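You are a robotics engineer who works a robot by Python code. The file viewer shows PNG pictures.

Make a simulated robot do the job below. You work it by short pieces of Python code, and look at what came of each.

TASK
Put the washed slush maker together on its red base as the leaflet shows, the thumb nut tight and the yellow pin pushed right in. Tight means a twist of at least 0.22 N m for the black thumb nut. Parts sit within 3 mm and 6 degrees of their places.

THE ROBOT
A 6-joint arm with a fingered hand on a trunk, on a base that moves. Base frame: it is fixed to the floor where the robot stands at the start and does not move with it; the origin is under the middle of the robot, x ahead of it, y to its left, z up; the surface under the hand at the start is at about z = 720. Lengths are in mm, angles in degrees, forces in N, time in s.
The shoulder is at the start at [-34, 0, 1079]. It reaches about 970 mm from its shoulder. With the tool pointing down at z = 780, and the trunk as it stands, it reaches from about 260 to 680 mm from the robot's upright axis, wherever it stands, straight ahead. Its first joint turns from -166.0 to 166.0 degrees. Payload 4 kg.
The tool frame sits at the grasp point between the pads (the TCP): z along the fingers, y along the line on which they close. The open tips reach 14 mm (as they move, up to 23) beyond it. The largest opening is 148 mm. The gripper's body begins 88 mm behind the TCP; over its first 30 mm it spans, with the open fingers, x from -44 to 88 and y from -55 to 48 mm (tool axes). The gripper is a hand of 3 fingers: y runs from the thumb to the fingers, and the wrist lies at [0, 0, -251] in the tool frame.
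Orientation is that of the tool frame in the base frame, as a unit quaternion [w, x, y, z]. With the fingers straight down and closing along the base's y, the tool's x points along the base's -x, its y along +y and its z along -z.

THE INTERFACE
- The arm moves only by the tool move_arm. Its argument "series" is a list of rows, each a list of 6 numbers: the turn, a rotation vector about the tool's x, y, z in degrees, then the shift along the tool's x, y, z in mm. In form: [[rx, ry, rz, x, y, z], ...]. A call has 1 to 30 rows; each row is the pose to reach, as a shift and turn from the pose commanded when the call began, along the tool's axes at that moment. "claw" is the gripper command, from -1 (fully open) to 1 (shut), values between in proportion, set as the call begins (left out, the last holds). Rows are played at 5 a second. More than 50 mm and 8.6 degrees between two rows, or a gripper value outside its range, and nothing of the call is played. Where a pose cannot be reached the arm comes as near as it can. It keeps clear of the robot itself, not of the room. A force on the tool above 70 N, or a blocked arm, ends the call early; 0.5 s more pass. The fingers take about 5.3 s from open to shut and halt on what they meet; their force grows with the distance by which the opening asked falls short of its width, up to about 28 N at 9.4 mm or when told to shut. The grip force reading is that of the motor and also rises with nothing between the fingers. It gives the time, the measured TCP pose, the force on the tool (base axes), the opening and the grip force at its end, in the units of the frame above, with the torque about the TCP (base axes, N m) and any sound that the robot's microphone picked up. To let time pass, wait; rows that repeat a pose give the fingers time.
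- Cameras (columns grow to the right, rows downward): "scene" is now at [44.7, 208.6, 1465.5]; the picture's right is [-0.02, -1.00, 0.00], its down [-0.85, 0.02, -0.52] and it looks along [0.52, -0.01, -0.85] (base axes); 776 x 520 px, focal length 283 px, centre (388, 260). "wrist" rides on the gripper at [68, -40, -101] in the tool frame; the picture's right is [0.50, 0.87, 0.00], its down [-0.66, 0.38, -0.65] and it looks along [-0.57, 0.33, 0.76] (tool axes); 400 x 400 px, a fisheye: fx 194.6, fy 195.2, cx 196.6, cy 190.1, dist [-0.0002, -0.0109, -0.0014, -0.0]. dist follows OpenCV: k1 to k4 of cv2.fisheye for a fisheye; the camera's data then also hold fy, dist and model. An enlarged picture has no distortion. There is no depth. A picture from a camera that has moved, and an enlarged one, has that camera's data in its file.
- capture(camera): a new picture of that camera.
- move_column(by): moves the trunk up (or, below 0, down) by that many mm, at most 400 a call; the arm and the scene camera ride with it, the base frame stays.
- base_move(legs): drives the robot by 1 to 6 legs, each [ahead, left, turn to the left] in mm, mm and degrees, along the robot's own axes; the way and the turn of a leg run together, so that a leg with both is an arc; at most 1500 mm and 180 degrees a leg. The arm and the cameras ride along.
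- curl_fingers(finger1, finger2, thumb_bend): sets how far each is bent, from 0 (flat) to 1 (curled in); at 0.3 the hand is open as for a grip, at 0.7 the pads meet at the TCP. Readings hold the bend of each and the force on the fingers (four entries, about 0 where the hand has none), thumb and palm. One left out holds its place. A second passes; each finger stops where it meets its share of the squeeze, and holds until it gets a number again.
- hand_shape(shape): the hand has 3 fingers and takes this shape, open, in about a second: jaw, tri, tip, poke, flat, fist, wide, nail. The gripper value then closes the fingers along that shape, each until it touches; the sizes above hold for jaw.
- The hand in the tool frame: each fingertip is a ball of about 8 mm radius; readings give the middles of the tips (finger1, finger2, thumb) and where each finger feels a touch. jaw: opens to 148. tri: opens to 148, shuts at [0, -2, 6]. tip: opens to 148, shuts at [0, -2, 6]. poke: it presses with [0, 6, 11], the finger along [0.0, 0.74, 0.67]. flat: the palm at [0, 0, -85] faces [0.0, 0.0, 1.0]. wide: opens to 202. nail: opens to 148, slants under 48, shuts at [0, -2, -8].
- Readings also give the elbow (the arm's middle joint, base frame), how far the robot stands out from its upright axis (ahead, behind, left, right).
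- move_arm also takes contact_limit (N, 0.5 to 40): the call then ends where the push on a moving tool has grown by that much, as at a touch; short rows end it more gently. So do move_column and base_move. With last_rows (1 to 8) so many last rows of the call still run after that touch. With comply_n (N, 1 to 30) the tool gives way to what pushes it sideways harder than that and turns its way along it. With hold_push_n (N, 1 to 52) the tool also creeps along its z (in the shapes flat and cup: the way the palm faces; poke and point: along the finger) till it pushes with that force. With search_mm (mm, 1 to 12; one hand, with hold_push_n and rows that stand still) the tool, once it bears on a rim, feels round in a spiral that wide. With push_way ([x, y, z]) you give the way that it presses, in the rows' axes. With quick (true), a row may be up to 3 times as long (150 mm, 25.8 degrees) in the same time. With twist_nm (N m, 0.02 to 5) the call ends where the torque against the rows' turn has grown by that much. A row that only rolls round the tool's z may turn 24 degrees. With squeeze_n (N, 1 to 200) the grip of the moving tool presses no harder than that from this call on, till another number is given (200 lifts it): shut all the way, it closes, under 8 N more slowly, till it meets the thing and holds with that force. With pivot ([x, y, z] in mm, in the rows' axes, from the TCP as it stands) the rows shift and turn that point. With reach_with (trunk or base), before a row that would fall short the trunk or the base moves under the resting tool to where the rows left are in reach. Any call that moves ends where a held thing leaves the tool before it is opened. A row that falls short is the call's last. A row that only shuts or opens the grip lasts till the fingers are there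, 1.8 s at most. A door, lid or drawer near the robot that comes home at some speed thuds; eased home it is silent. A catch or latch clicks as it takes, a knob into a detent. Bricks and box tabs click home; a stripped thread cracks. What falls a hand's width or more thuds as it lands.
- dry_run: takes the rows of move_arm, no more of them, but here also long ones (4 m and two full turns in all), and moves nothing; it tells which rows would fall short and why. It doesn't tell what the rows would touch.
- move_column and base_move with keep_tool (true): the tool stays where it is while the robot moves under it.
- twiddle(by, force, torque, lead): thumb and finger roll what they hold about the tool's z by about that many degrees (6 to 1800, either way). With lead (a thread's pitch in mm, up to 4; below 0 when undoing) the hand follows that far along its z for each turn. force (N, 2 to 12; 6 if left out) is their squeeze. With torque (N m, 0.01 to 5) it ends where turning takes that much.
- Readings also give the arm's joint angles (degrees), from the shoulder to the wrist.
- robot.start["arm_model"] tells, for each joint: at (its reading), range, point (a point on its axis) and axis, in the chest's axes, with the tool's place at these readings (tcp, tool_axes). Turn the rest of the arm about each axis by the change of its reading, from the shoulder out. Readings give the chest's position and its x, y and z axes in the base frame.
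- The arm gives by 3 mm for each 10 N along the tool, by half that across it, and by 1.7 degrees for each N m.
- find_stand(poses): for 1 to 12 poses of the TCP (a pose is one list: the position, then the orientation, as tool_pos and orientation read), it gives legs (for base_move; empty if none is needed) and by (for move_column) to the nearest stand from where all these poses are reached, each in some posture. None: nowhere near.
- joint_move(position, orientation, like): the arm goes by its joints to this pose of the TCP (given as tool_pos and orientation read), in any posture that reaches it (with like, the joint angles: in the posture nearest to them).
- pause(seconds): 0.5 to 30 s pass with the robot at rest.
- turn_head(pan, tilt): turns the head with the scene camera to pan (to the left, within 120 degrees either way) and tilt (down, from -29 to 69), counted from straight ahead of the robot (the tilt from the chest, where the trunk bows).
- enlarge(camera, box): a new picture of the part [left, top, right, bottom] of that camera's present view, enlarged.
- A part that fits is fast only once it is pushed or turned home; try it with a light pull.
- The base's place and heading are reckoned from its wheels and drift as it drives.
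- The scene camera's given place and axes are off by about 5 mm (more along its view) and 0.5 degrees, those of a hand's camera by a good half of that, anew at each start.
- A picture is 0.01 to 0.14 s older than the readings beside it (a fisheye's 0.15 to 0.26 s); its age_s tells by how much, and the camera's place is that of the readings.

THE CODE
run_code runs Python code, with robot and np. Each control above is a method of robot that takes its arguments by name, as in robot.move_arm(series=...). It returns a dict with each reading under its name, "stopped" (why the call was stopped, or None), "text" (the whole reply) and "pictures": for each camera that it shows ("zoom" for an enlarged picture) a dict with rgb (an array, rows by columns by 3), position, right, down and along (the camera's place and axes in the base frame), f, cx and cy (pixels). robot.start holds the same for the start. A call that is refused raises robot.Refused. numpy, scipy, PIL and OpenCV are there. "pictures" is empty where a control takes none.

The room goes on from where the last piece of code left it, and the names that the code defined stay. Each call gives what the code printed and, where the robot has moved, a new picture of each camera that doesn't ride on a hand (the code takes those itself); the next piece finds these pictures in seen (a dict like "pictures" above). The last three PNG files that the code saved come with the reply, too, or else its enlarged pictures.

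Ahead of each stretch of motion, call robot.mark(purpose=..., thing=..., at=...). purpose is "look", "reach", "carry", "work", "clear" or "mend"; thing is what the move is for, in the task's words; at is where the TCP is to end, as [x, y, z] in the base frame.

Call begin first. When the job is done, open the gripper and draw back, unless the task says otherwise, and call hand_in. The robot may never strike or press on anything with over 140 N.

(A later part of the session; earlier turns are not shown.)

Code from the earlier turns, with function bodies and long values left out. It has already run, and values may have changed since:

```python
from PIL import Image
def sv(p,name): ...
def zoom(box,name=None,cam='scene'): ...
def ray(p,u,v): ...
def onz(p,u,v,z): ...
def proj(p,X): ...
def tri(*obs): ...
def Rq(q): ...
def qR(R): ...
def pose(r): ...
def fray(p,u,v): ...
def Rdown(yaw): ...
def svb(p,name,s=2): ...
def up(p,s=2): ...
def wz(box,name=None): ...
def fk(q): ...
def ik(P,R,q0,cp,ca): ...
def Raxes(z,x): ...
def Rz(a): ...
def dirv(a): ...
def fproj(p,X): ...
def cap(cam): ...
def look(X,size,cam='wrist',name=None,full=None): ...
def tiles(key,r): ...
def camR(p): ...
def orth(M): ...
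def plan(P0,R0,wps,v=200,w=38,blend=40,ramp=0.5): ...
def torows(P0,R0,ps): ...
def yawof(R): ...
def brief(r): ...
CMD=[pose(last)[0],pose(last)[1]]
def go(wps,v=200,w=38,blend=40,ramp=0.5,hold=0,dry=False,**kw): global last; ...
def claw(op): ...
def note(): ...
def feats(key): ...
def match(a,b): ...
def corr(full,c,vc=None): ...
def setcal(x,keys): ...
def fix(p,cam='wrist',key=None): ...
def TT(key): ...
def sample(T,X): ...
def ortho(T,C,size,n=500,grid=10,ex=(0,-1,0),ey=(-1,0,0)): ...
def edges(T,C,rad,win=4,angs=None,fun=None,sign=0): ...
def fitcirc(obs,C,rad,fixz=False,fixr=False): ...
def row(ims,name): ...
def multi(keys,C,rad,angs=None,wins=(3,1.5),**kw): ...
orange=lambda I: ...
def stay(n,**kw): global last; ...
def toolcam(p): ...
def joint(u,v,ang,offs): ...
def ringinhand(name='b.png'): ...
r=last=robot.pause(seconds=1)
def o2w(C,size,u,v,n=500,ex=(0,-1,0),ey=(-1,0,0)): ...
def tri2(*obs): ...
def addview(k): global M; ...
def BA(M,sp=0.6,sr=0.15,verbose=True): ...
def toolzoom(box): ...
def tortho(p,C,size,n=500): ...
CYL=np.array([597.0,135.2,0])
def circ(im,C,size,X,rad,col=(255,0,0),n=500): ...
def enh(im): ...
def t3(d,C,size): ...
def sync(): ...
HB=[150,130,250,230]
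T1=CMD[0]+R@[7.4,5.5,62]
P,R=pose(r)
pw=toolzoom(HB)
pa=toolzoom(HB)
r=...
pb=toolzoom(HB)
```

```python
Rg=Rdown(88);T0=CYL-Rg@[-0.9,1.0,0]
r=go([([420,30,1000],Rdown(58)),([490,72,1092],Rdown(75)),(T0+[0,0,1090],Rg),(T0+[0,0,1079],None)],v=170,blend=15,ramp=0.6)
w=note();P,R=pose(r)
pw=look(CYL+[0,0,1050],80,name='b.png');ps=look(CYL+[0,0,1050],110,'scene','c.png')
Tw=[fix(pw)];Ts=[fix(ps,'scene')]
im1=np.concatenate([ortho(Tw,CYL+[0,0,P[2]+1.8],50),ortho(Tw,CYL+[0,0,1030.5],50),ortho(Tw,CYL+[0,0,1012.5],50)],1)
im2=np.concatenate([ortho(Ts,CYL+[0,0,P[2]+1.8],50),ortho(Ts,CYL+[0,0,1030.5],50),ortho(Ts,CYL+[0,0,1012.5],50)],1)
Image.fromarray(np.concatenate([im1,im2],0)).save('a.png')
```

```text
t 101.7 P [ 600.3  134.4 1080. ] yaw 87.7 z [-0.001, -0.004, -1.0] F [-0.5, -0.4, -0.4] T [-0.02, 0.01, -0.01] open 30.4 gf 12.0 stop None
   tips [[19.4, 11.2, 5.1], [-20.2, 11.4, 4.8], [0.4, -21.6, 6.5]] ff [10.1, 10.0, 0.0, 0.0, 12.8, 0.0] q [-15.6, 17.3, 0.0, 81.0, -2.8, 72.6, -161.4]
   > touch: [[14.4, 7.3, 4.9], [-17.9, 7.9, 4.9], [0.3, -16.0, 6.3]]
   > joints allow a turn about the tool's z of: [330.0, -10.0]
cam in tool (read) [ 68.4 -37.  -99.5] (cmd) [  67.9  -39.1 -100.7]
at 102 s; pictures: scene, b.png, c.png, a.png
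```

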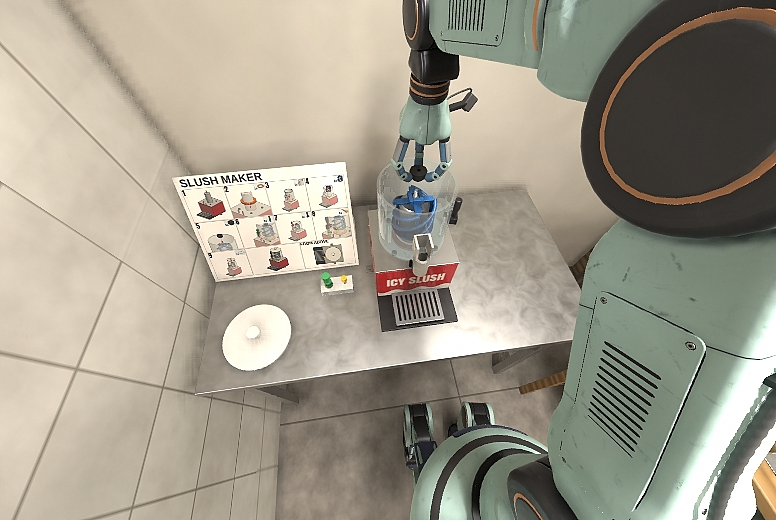

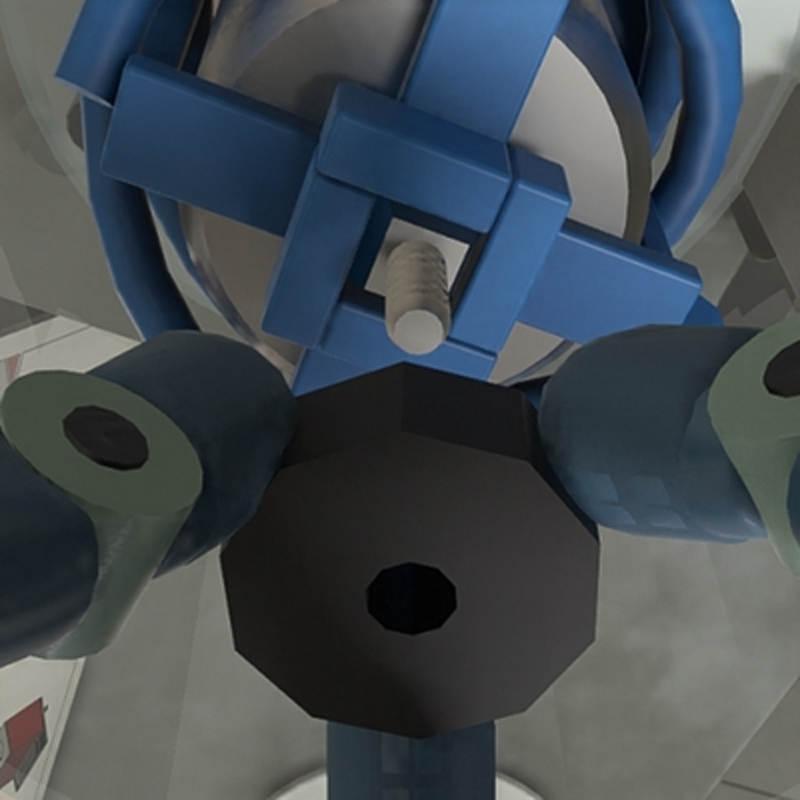

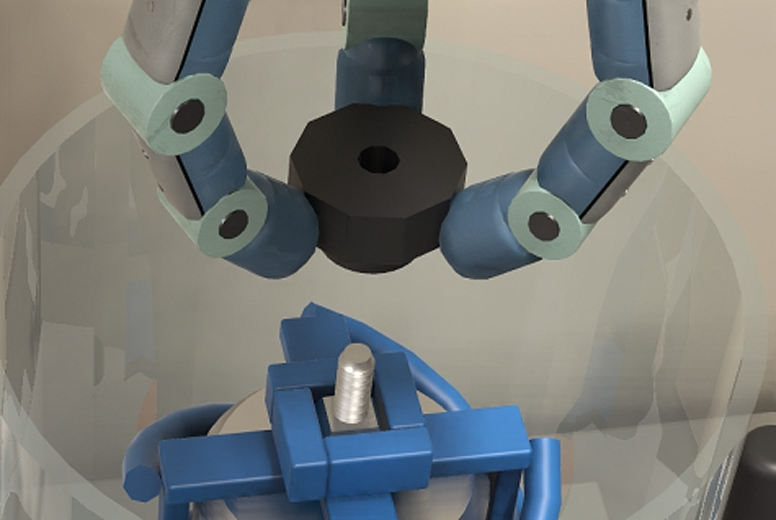

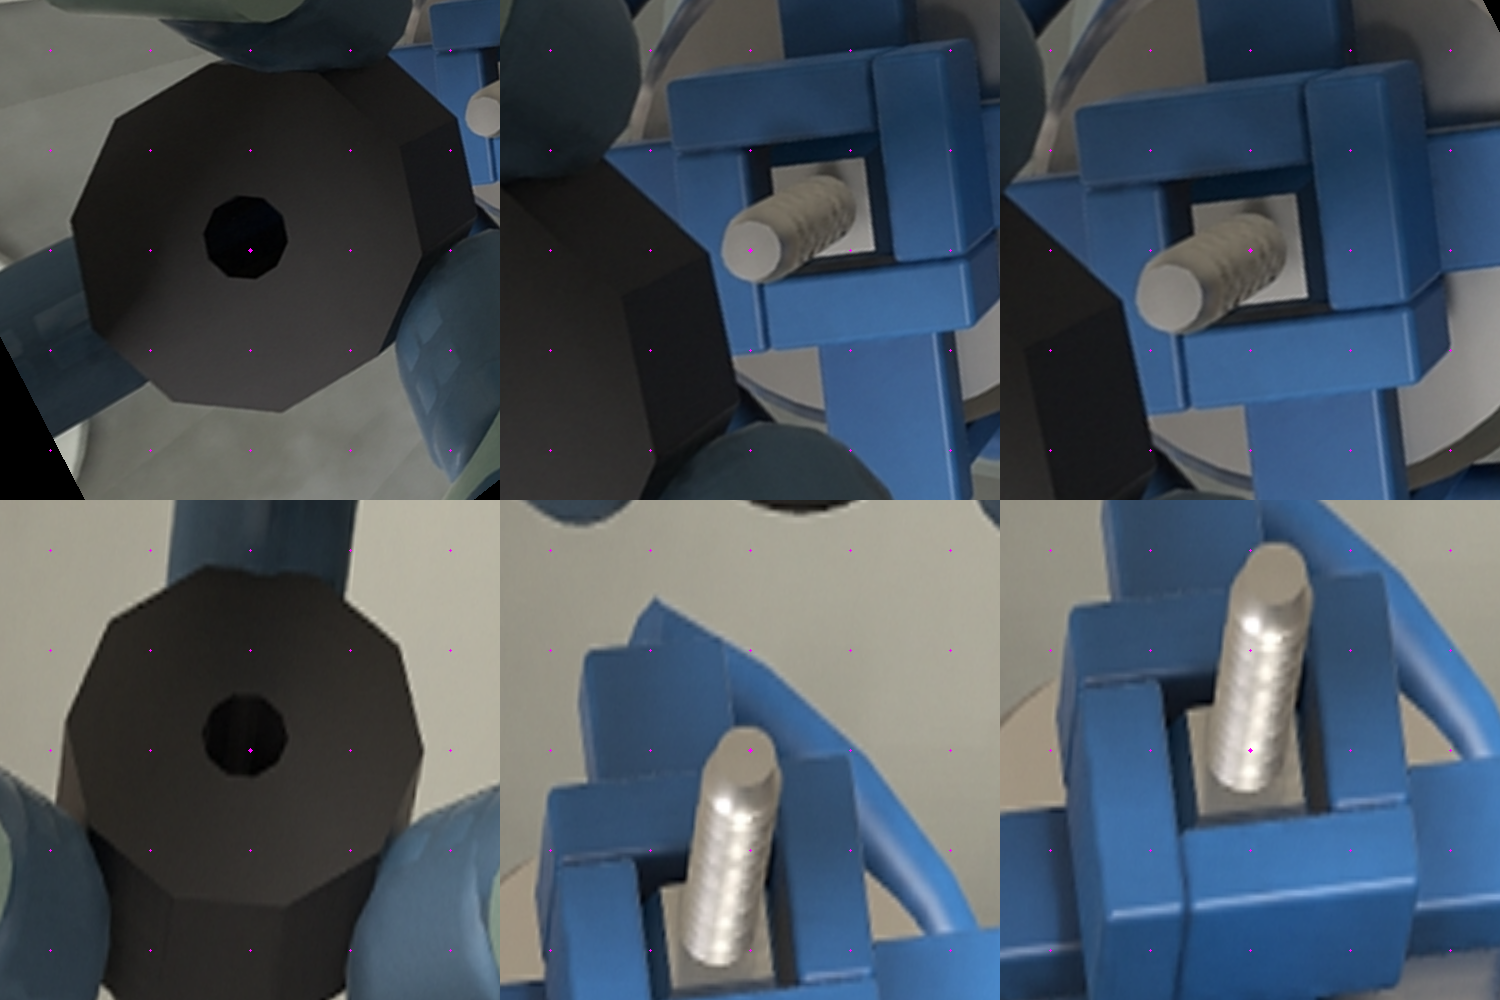

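```python
Cn=CYL+[0,0,P[2]+1.8];Cs=CYL+[0,0,1030.5]
N_,e=tri2((Tw,o2w(Cn,50,246,237)),(Ts,o2w(Cn,50,245,235)));S_,e2=tri2((Tw,o2w(Cs,50,251,251)),(Ts,o2w(Cs,50,246,257)));print(N_,e,S_,e2)
d=S_-N_;T1=CMD[0]+[d[0],d[1],0];ztouch=CMD[0][2]+d[2]+19;print(d,ztouch)
r=go([([T1[0],T1[1],ztouch+6],None)],v=50,ramp=0.3)
w=note();P,R=pose(r)
pw=look(CYL+[0,0,1035],80,name='b.png');ps=look(CYL+[0,0,1035],110,'scene','c.png')
Tw=[fix(pw)];Ts=[fix(ps,'scene')];Cn=CYL+[0,0,P[2]+1.8]
im1=np.concatenate([ortho(Tw,Cn,50),ortho(Tw,CYL+[0,0,1012.5],50)],1)
im2=np.concatenate([ortho(Ts,Cn,50),ortho(Ts,CYL+[0,0,1012.5],50)],1)
Image.fromarray(np.concatenate([im1,im2],0)).save('a.png')
```

```text
[ 598.4  135.6 1081.9] [0.1 0.1] [ 596.8  135.4 1030. ] [0.1 0.1]
[ -1.6  -0.2 -51.9] 1046.09405926034
t 103.0 P [ 598.   133.5 1052.6] yaw 87.7 z [-0.0, -0.003, -1.0] F [0.7, 0.1, 0.0] T [0.02, 0.01, -0.02] open 30.4 gf 12.7 stop None
   tips [[19.4, 11.2, 5.1], [-20.2, 11.4, 4.8], [1.0, -21.6, 6.3]] ff [10.2, 9.5, 0.0, 0.1, 12.8, 0.0] q [-15.6, 17.8, 0.0, 84.6, -2.9, 68.4, -161.1]
   > touch: [[15.1, 7.0, 5.2], [-18.2, 7.6, 4.5], [-0.2, -14.6, 6.4]]
   > joints allow a turn about the tool's z of: [330.0, -10.0]
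cam in tool (read) [  67.3  -37.6 -101.6] (cmd) [  67.6  -38.9 -102.3]
at 103 s; pictures: scene, b.png, c.png, a.png
```

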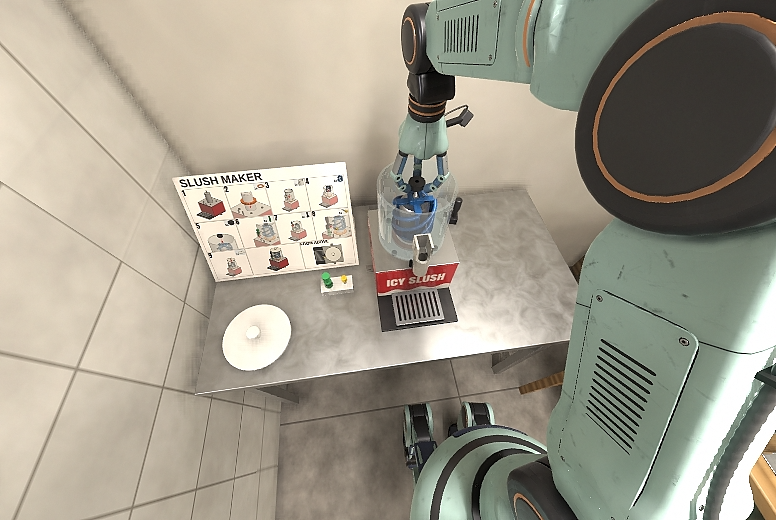

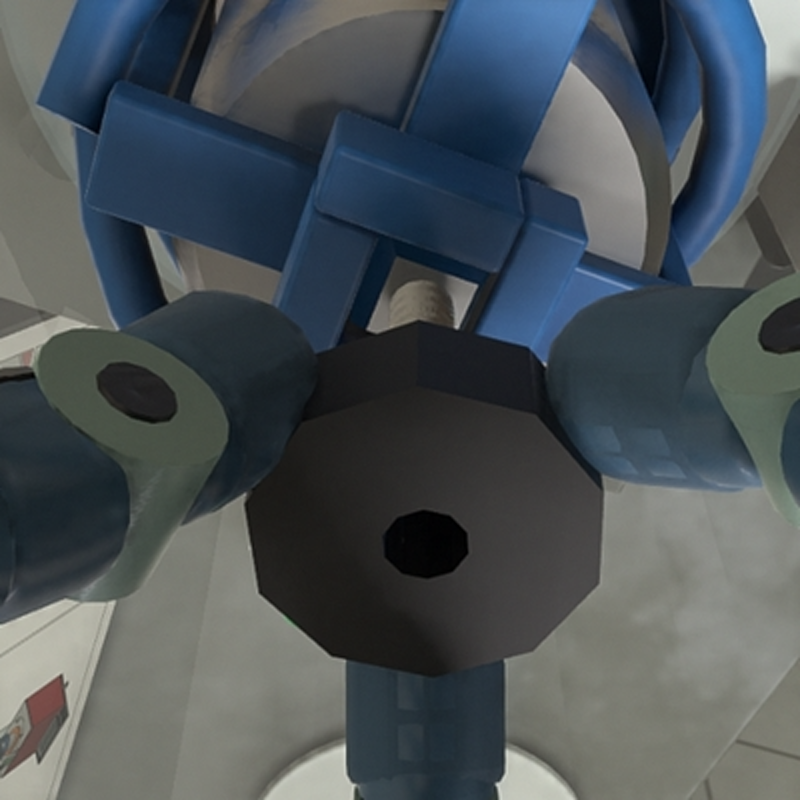

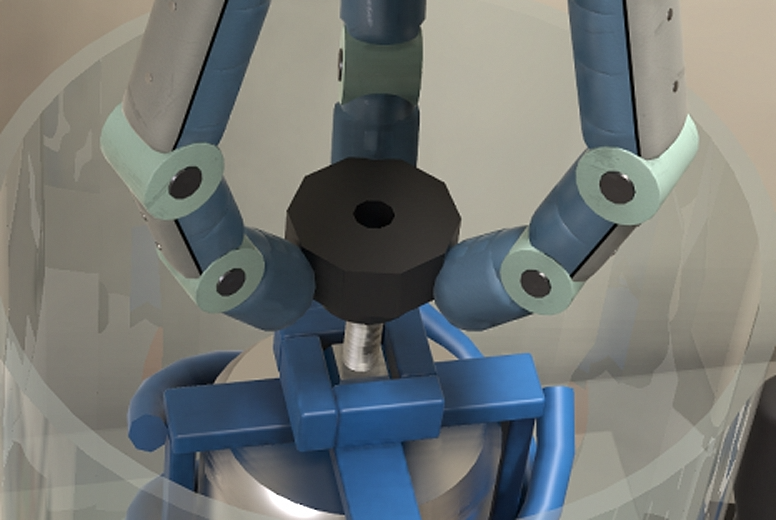

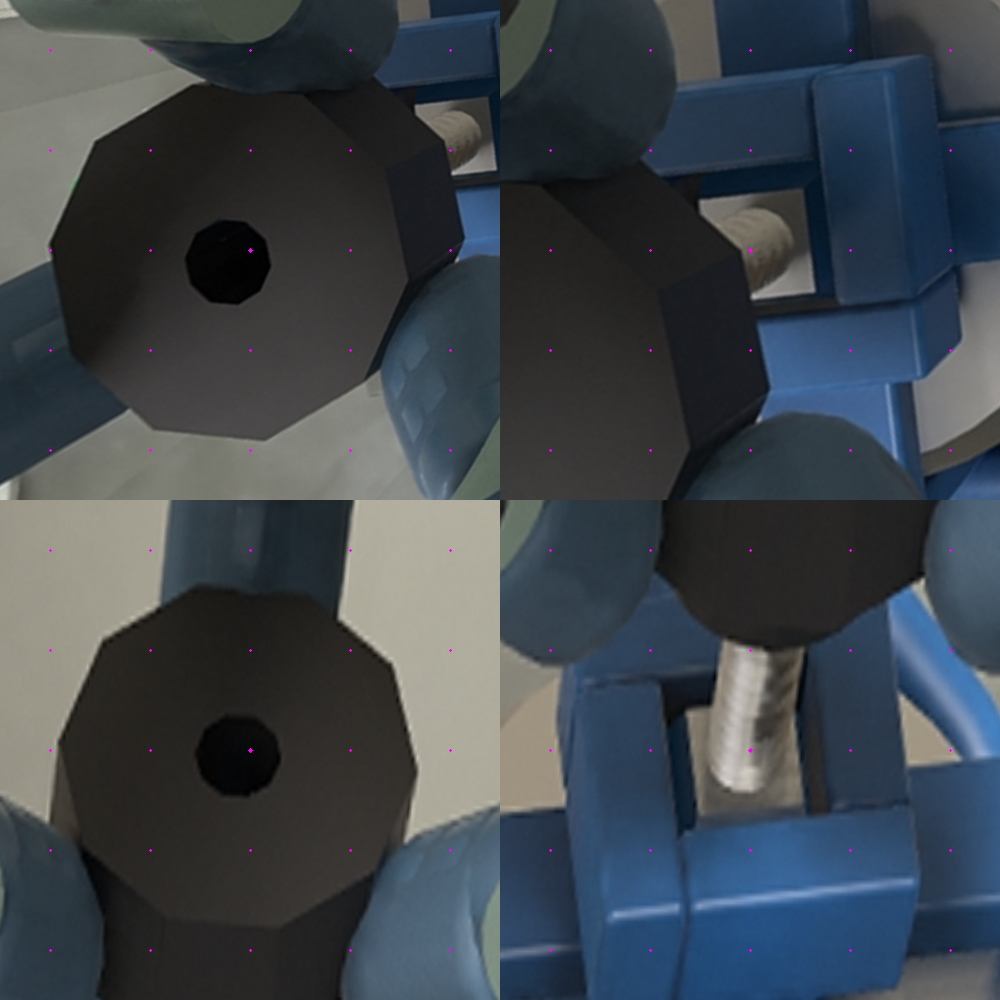

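```python
N_,e=tri2((Tw,o2w(Cn,50,222,267.5)),(Ts,o2w(Cn,50,236,254)));d=S_-N_;print(N_,e,d)
r=go([(CMD[0]+[0.8*d[0],0.8*d[1],-4],None)],v=12,ramp=0.2)
def nutview():
    global Tw,Ts,Cn,P,R
    w=note();P,R=pose(last)
    pw=look(CYL+[0,0,1035],80,name='b.png');ps=look(CYL+[0,0,1035],110,'scene','c.png')
    Tw=[fix(pw)];Ts=[fix(ps,'scene')];Cn=CYL+[0,0,P[2]+1.8]
    im1=np.concatenate([ortho(Tw,Cn,50),ortho(Tw,CYL+[0,0,1012.5],50)],1)
    im2=np.concatenate([ortho(Ts,Cn,50),ortho(Ts,CYL+[0,0,1012.5],50)],1)
    Image.fromarray(np.concatenate([im1,im2],0)).save('a.png')
nutview()
```

```text
[ 595.6  137.  1055.5] [0.2 0.2] [  1.2  -1.5 -25.6]
t 103.9 P [ 598.5  132.3 1049.1] yaw 87.6 z [-0.0, -0.003, -1.0] F [-0.2, 0.8, -0.5] T [-0.05, 0.02, -0.01] open 30.4 gf 12.0 stop None
   tips [[19.0, 10.2, 4.9], [-20.2, 11.4, 4.8], [1.0, -21.6, 6.3]] ff [10.2, 9.5, 0.1, 0.0, 12.9, 0.0] q [-15.4, 18.1, 0.0, 84.8, -2.9, 68.0, -161.3]
   > touch: [[14.3, 6.8, 5.9], [-17.6, 7.9, 5.2], [0.1, -16.1, 5.5]]
   > joints allow a turn about the tool's z of: [330.0, -10.0]
cam in tool (read) [  67.7  -38.4 -101.1] (cmd) [  68.2  -39.1 -102.3]
at 104 s; pictures: scene, b.png, c.png, a.png
```

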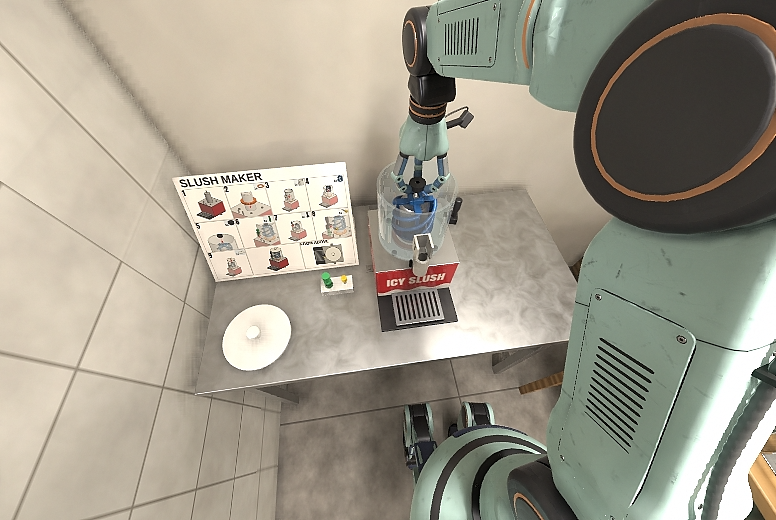

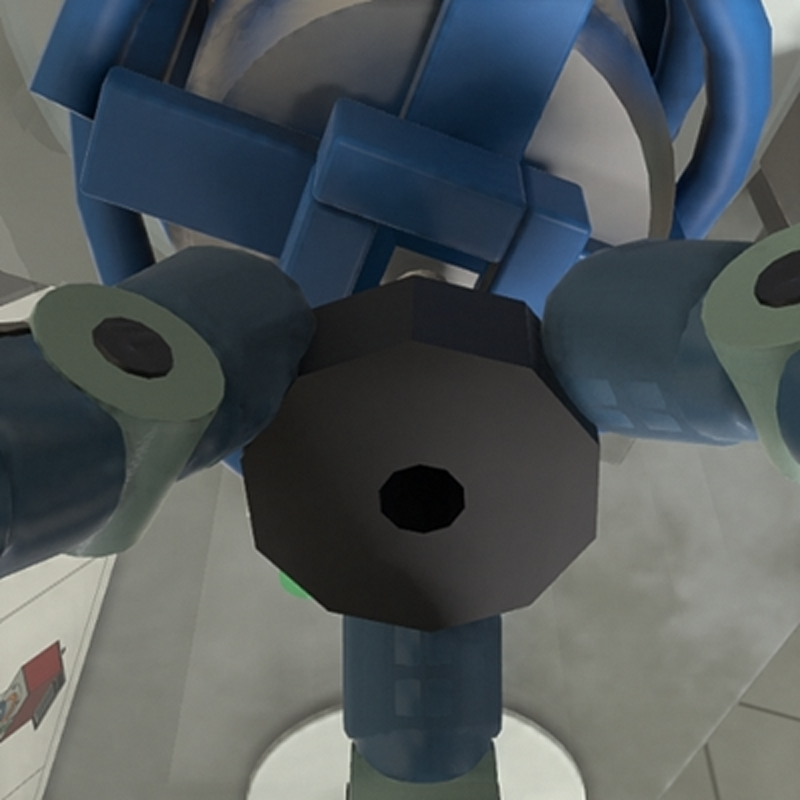

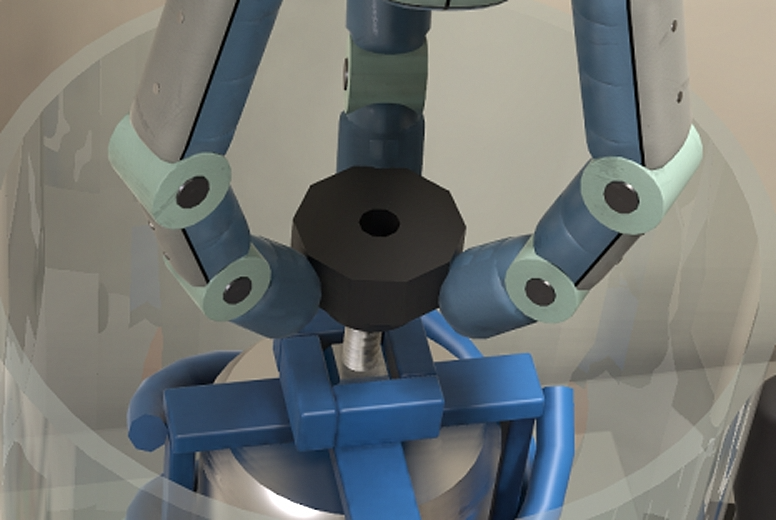

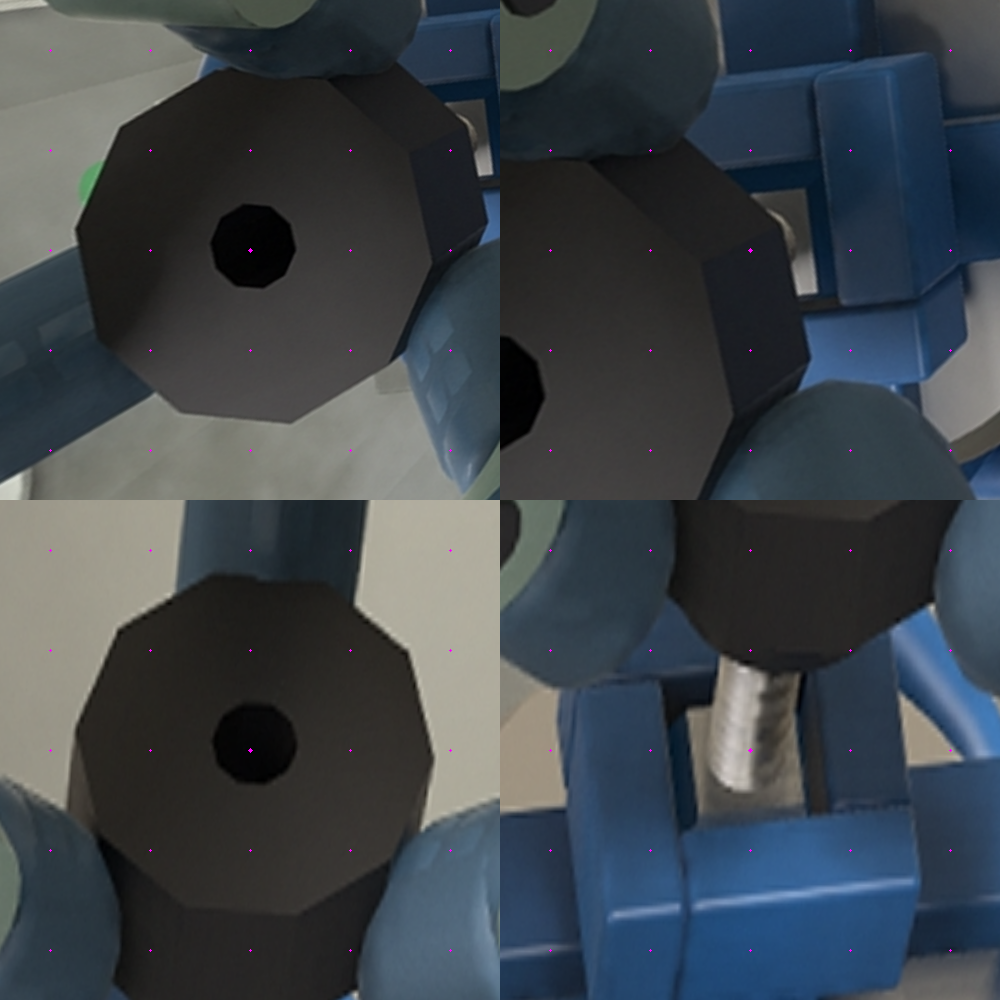

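```python
XY=CMD[0].copy();RC=CMD[1].copy()
r=go([(CMD[0]+[0,0,-22],None)],v=8,ramp=0.2,contact_limit=3)
nutview()
```

```text
t 106.7 P [ 598.2  134.1 1036.3] yaw 87.6 z [-0.0, -0.003, -1.0] F [-0.9, 0.6, 0.9] T [0.01, 0.01, -0.01] open 30.7 gf 12.2 stop stopped in row 12: the force on the tool changed by as much as was asked; the commanded pose now lies on the row's line, as far along as the tool got
   tips [[19.0, 10.2, 4.9], [-20.2, 11.4, 4.8], [0.0, -21.0, 6.7]] ff [10.5, 9.9, 0.0, 0.0, 14.1, 0.0] q [-15.4, 18.7, 0.0, 86.1, -2.9, 66.0, -161.2]
   > touch: [[14.9, 7.1, 4.0], [-18.3, 8.5, 5.0], [0.4, -15.1, 5.3]]
   > joints allow a turn about the tool's z of: [330.0, -10.0]
   > stopped in row 12: the force on the tool changed by as much as was asked; the commanded pose now lies on the row's line, as far along as the tool got
cam in tool (read) [  69.5  -38.6 -101. ] (cmd) [  69.5  -38.6 -101. ]
at 107 s; pictures: scene, b.png, c.png, a.png
```

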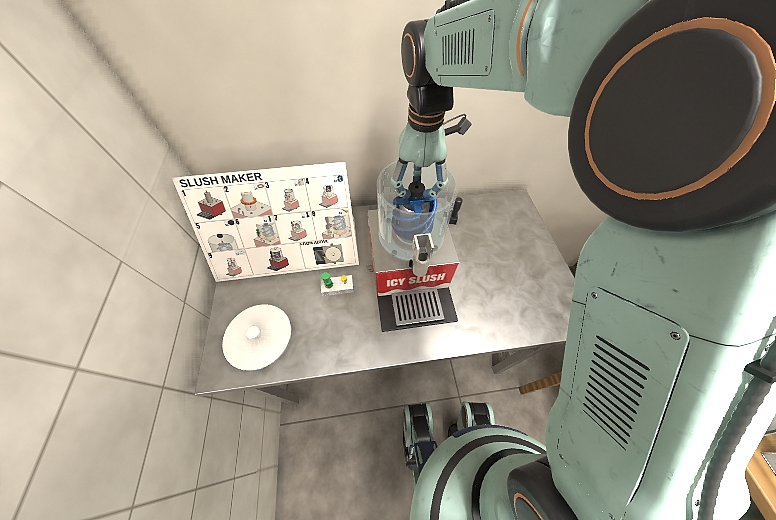

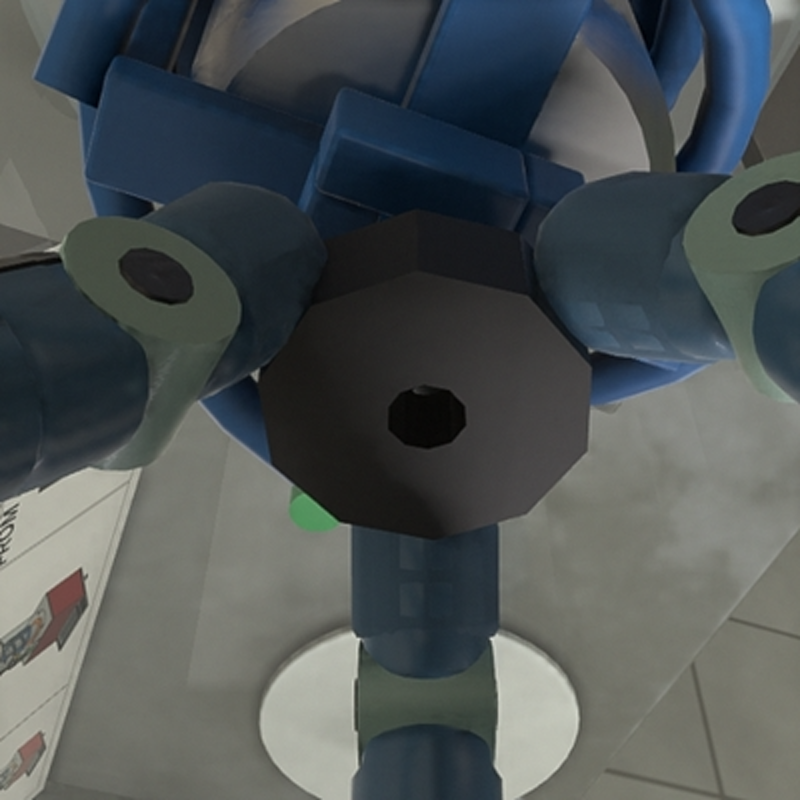

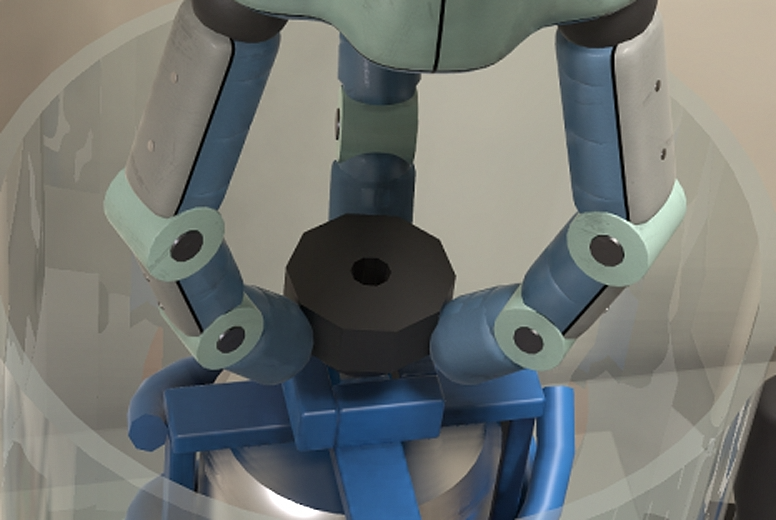

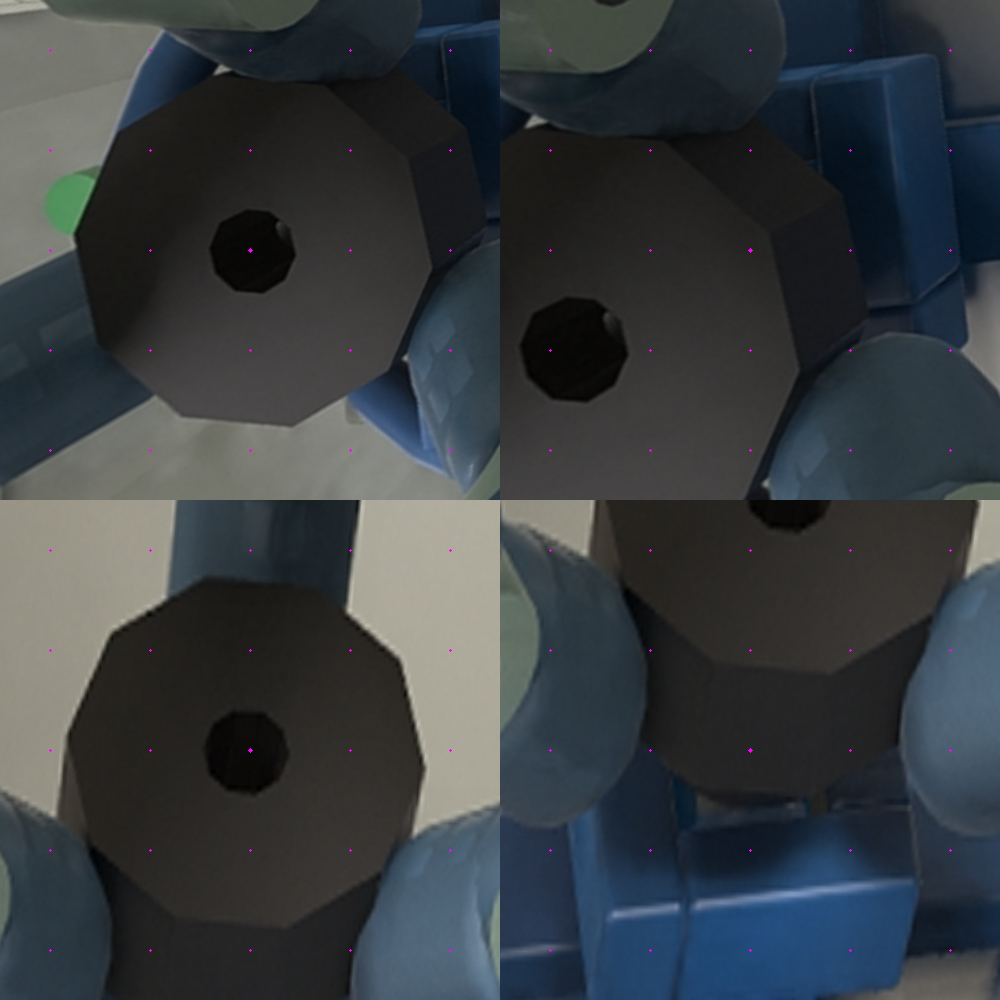

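```python
def rollrows(total,step=22,dz=0):
    n=int(np.ceil(abs(total)/step))+1;wt=np.ones(n);wt[0]=wt[-1]=0.5;s=np.cumsum(wt)/wt.sum()
    return [[0,0,float(total*a),0,0,float(dz*a)] for a in s]
def mv(rows,**kw):
    global last
    last=robot.move_arm(series=rows,**kw);brief(last);CMD[:]=pose(last);return last
robot.mark(purpose='work',thing='black thumb nut',at=[597,135,1030])
r=mv(rollrows(320,18),pivot=[-0.9,1.0,0],hold_push_n=2,twist_nm=0.2)
nutview()
```

```text
t 110.9 P [ 597.9  134.1 1034. ] yaw 127.8 z [0.003, -0.004, -1.0] F [2.9, 2.6, 2.4] T [0.05, -0.06, 0.04] open 31.4 gf 12.0 stop None
   tips [[19.0, 10.2, 4.9], [-21.0, 11.1, 4.3], [0.0, -21.9, 5.2]] ff [8.5, 10.8, 0.0, 0.0, 16.2, 0.0] q [-15.4, 18.7, 0.0, 86.3, -3.0, 65.8, 158.8]
   > touch: [[15.3, 5.8, 4.9], [-18.7, 7.2, 5.2], [-0.1, -17.0, 4.8]]
   > joints allow a turn about the tool's z of: [10.0, -330.0]
cam in tool (read) [  68.4  -39.9 -101.9] (cmd) [  68.4  -39.9 -101.9]
at 111 s; pictures: scene, b.png, c.png, a.png
```

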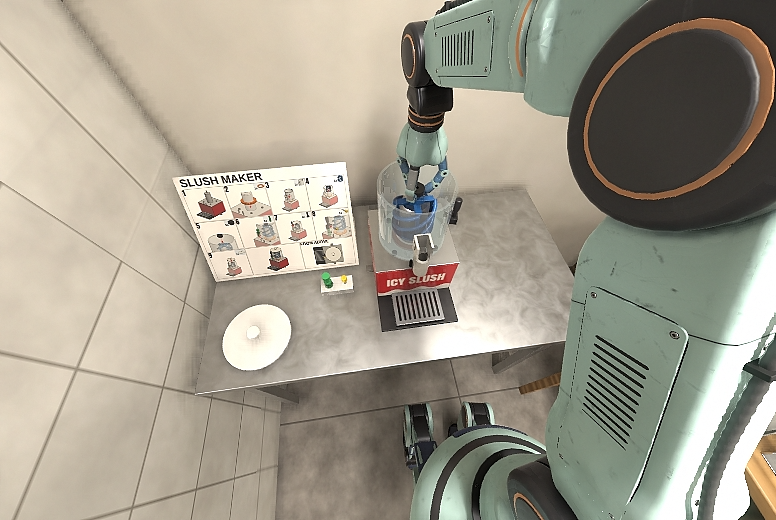

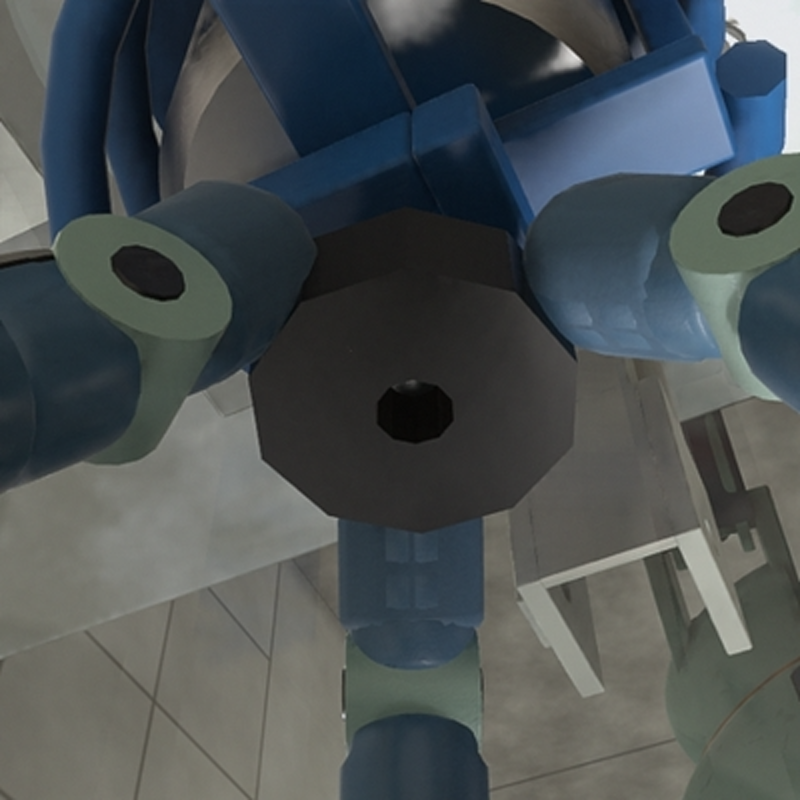

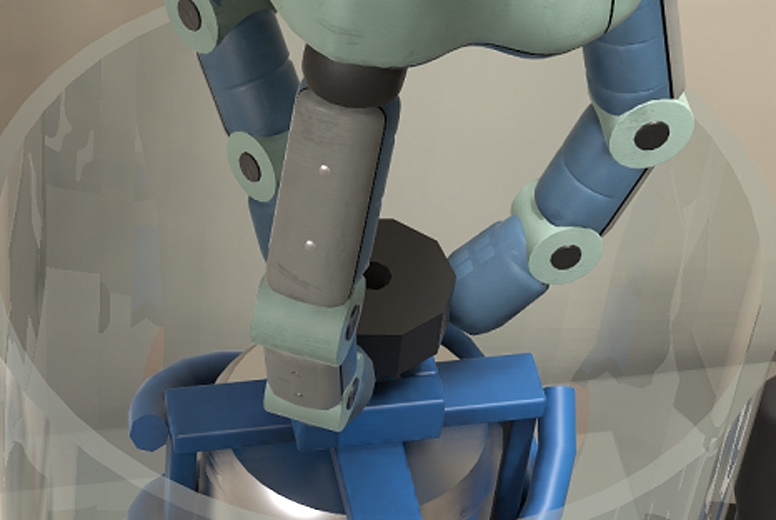

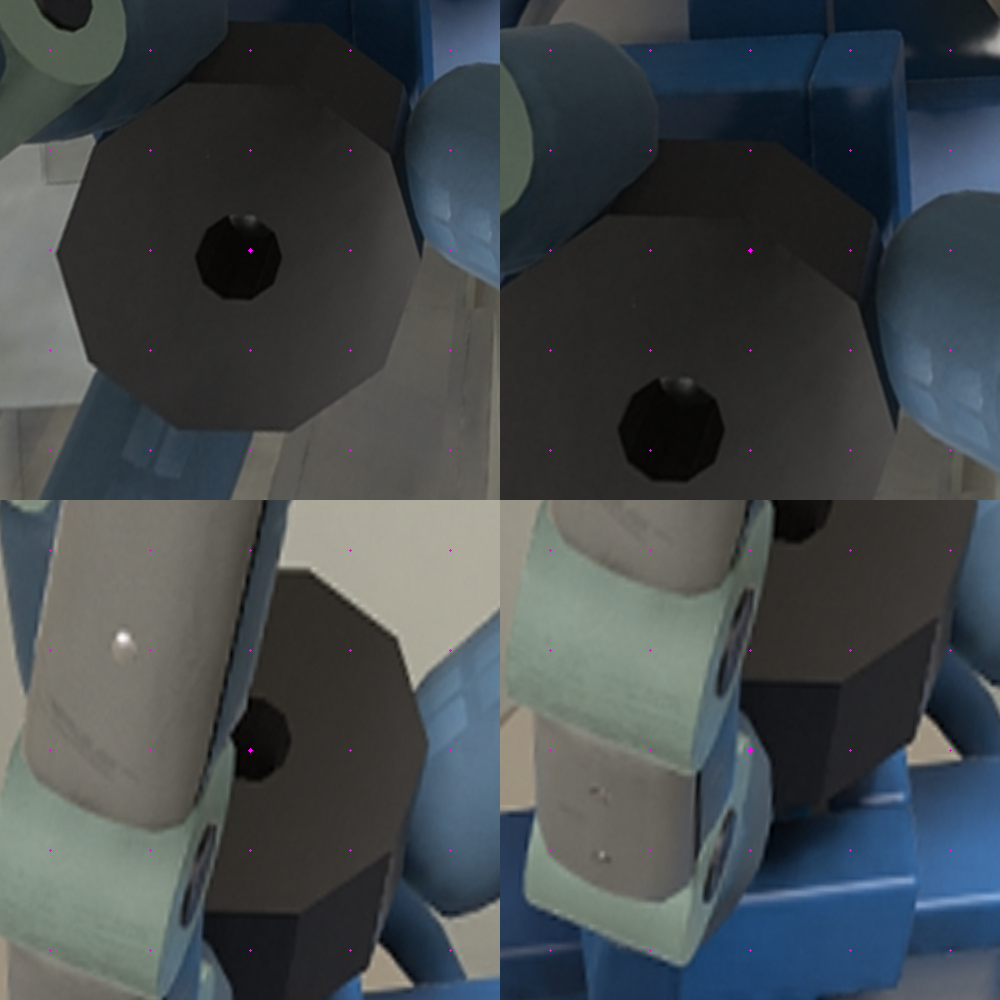

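```python
def back(total=-324,shift=(0,0,0)):
    R=pose(last)[1];s=R.T@np.array(shift,float);rows=rollrows(total,23.5)
    rows=[[0]*6]+[a[:3]+[float(b) for b in s*a[2]/total] for a in rows]
    return mv(rows,claw=claw(44))
NUTS=[]
def nutpic():
    p=fix(look(CYL+[0,0,1025],110,'scene'),'scene');NUTS.append(p);return p
r=back(shift=(-0.7,0.7,0.5));nutpic()
r=mv([[0]*6],claw=1,squeeze_n=8)
r=mv(rollrows(324,18,1.1),twist_nm=0.12)
if not r['stopped']:
    r=back();nutpic()
    r=mv([[0]*6],claw=1,squeeze_n=8)
    r=mv(rollrows(324,18,1.1),twist_nm=0.12)
nutview()
row([ortho([p],CYL+[0,0,1025],60,ex=(0,-1,0),ey=(0,0,-1)) for p in NUTS],'a.png')
```

```text
t 115.6 P [ 597.1  133.7 1034.4] yaw 92.1 z [-0.001, -0.004, -1.0] F [0.3, -0.6, 0.6] T [-0.01, -0.01, -0.01] open 45.0 gf 0.1 stop None
   tips [[26.0, 15.1, 5.8], [-27.7, 15.0, 4.8], [-0.1, -29.5, 5.9]] ff [0.0, 0.0, 0.0, 0.0, 0.0, 0.1] q [-15.5, 18.7, 0.0, 86.3, -2.9, 65.9, -165.5]
   > joints allow a turn about the tool's z of: [330.0, 0.0]
t 117.1 P [ 597.5  133.7 1034.1] yaw 91.9 z [-0.001, -0.004, -1.0] F [1.2, 0.5, -0.4] T [-0.01, -0.04, -0.02] open 30.0 gf 5.9 stop None
   tips [[19.9, 10.6, 6.0], [-20.0, 12.2, 5.5], [0.3, -22.8, 5.4]] ff [4.8, 4.6, 0.1, 0.0, 6.0, 0.1] q [-15.5, 18.7, 0.0, 86.3, -3.0, 65.8, -165.4]
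   > mean force: [0.44, 0.01, 0.19]
   > touch: [[14.0, 8.8, 5.5], [-15.4, 7.9, 6.1], [-1.1, -16.4, 6.2]]
   > joints allow a turn about the tool's z of: [330.0, 0.0]
t 121.3 P [ 597.9  134.3 1032.4] yaw 127.9 z [0.002, -0.001, -1.0] F [2.3, -0.7, 0.5] T [0.07, -0.01, 0.03] open 28.5 gf 8.2 stop None
   tips [[19.9, 10.6, 6.0], [-20.1, 11.1, 5.5], [0.3, -21.0, 5.4]] ff [6.7, 6.4, 0.0, 0.0, 9.2, 0.0] q [-15.5, 18.7, 0.0, 86.5, -3.0, 65.5, 158.8]
   > touch: [[14.2, 8.8, 6.4], [-16.4, 7.9, 5.9], [-1.3, -16.6, 5.8]]
   > joints allow a turn about the tool's z of: [10.0, -330.0]
t 125.6 P [ 596.9  133.  1032.4] yaw 92.1 z [0.001, -0.004, -1.0] F [-0.7, 0.0, -0.2] T [0.01, 0.0, -0.04] open 45.1 gf 0.0 stop None
   tips [[25.6, 14.9, 6.2], [-26.3, 14.6, 5.9], [0.6, -30.6, 6.0]] ff [0.0, 0.1, 0.1, 0.0, 0.0, 0.0] q [-15.4, 18.8, 0.0, 86.4, -3.0, 65.7, -165.7]
   > joints allow a turn about the tool's z of: [330.0, 0.0]
t 126.8 P [ 596.9  132.9 1032.1] yaw 91.9 z [0.0, -0.003, -1.0] F [0.5, -0.1, 0.2] T [0.0, 0.02, -0.04] open 32.3 gf 6.5 stop None
   tips [[19.5, 10.7, 6.1], [-19.7, 12.0, 6.1], [0.1, -23.5, 5.7]] ff [4.3, 5.5, 0.0, 0.0, 4.3, 0.0] q [-15.4, 18.8, 0.0, 86.5, -2.9, 65.6, -165.5]
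   > mean force: [0.07, -0.05, -0.22]
   > touch: [[13.1, 8.5, 6.1], [-14.9, 10.1, 6.5], [-2.4, -18.2, 4.5]]
   > joints allow a turn about the tool's z of: [330.0, 0.0]
t 131.1 P [ 598.1  134.  1031.2] yaw 127.8 z [-0.001, -0.002, -1.0] F [2.7, -1.5, -0.4] T [0.0, 0.0, 0.01] open 31.6 gf 7.6 stop None
   tips [[18.2, 10.2, 6.3], [-19.9, 11.0, 6.0], [0.1, -23.5, 5.7]] ff [6.6, 7.4, 0.0, 0.1, 7.1, 0.1] q [-15.4, 18.8, 0.0, 86.6, -2.9, 65.4, 158.7]
   > touch: [[12.6, 8.8, 5.9], [-16.2, 7.2, 6.0], [-1.8, -17.9, 5.2]]
   > joints allow a turn about the tool's z of: [10.0, -330.0]
cam in tool (read) [  69.   -38.3 -101.9] (cmd) [  69.   -38.3 -101.9]
at 131 s; pictures: scene, b.png, c.png, a.png
```

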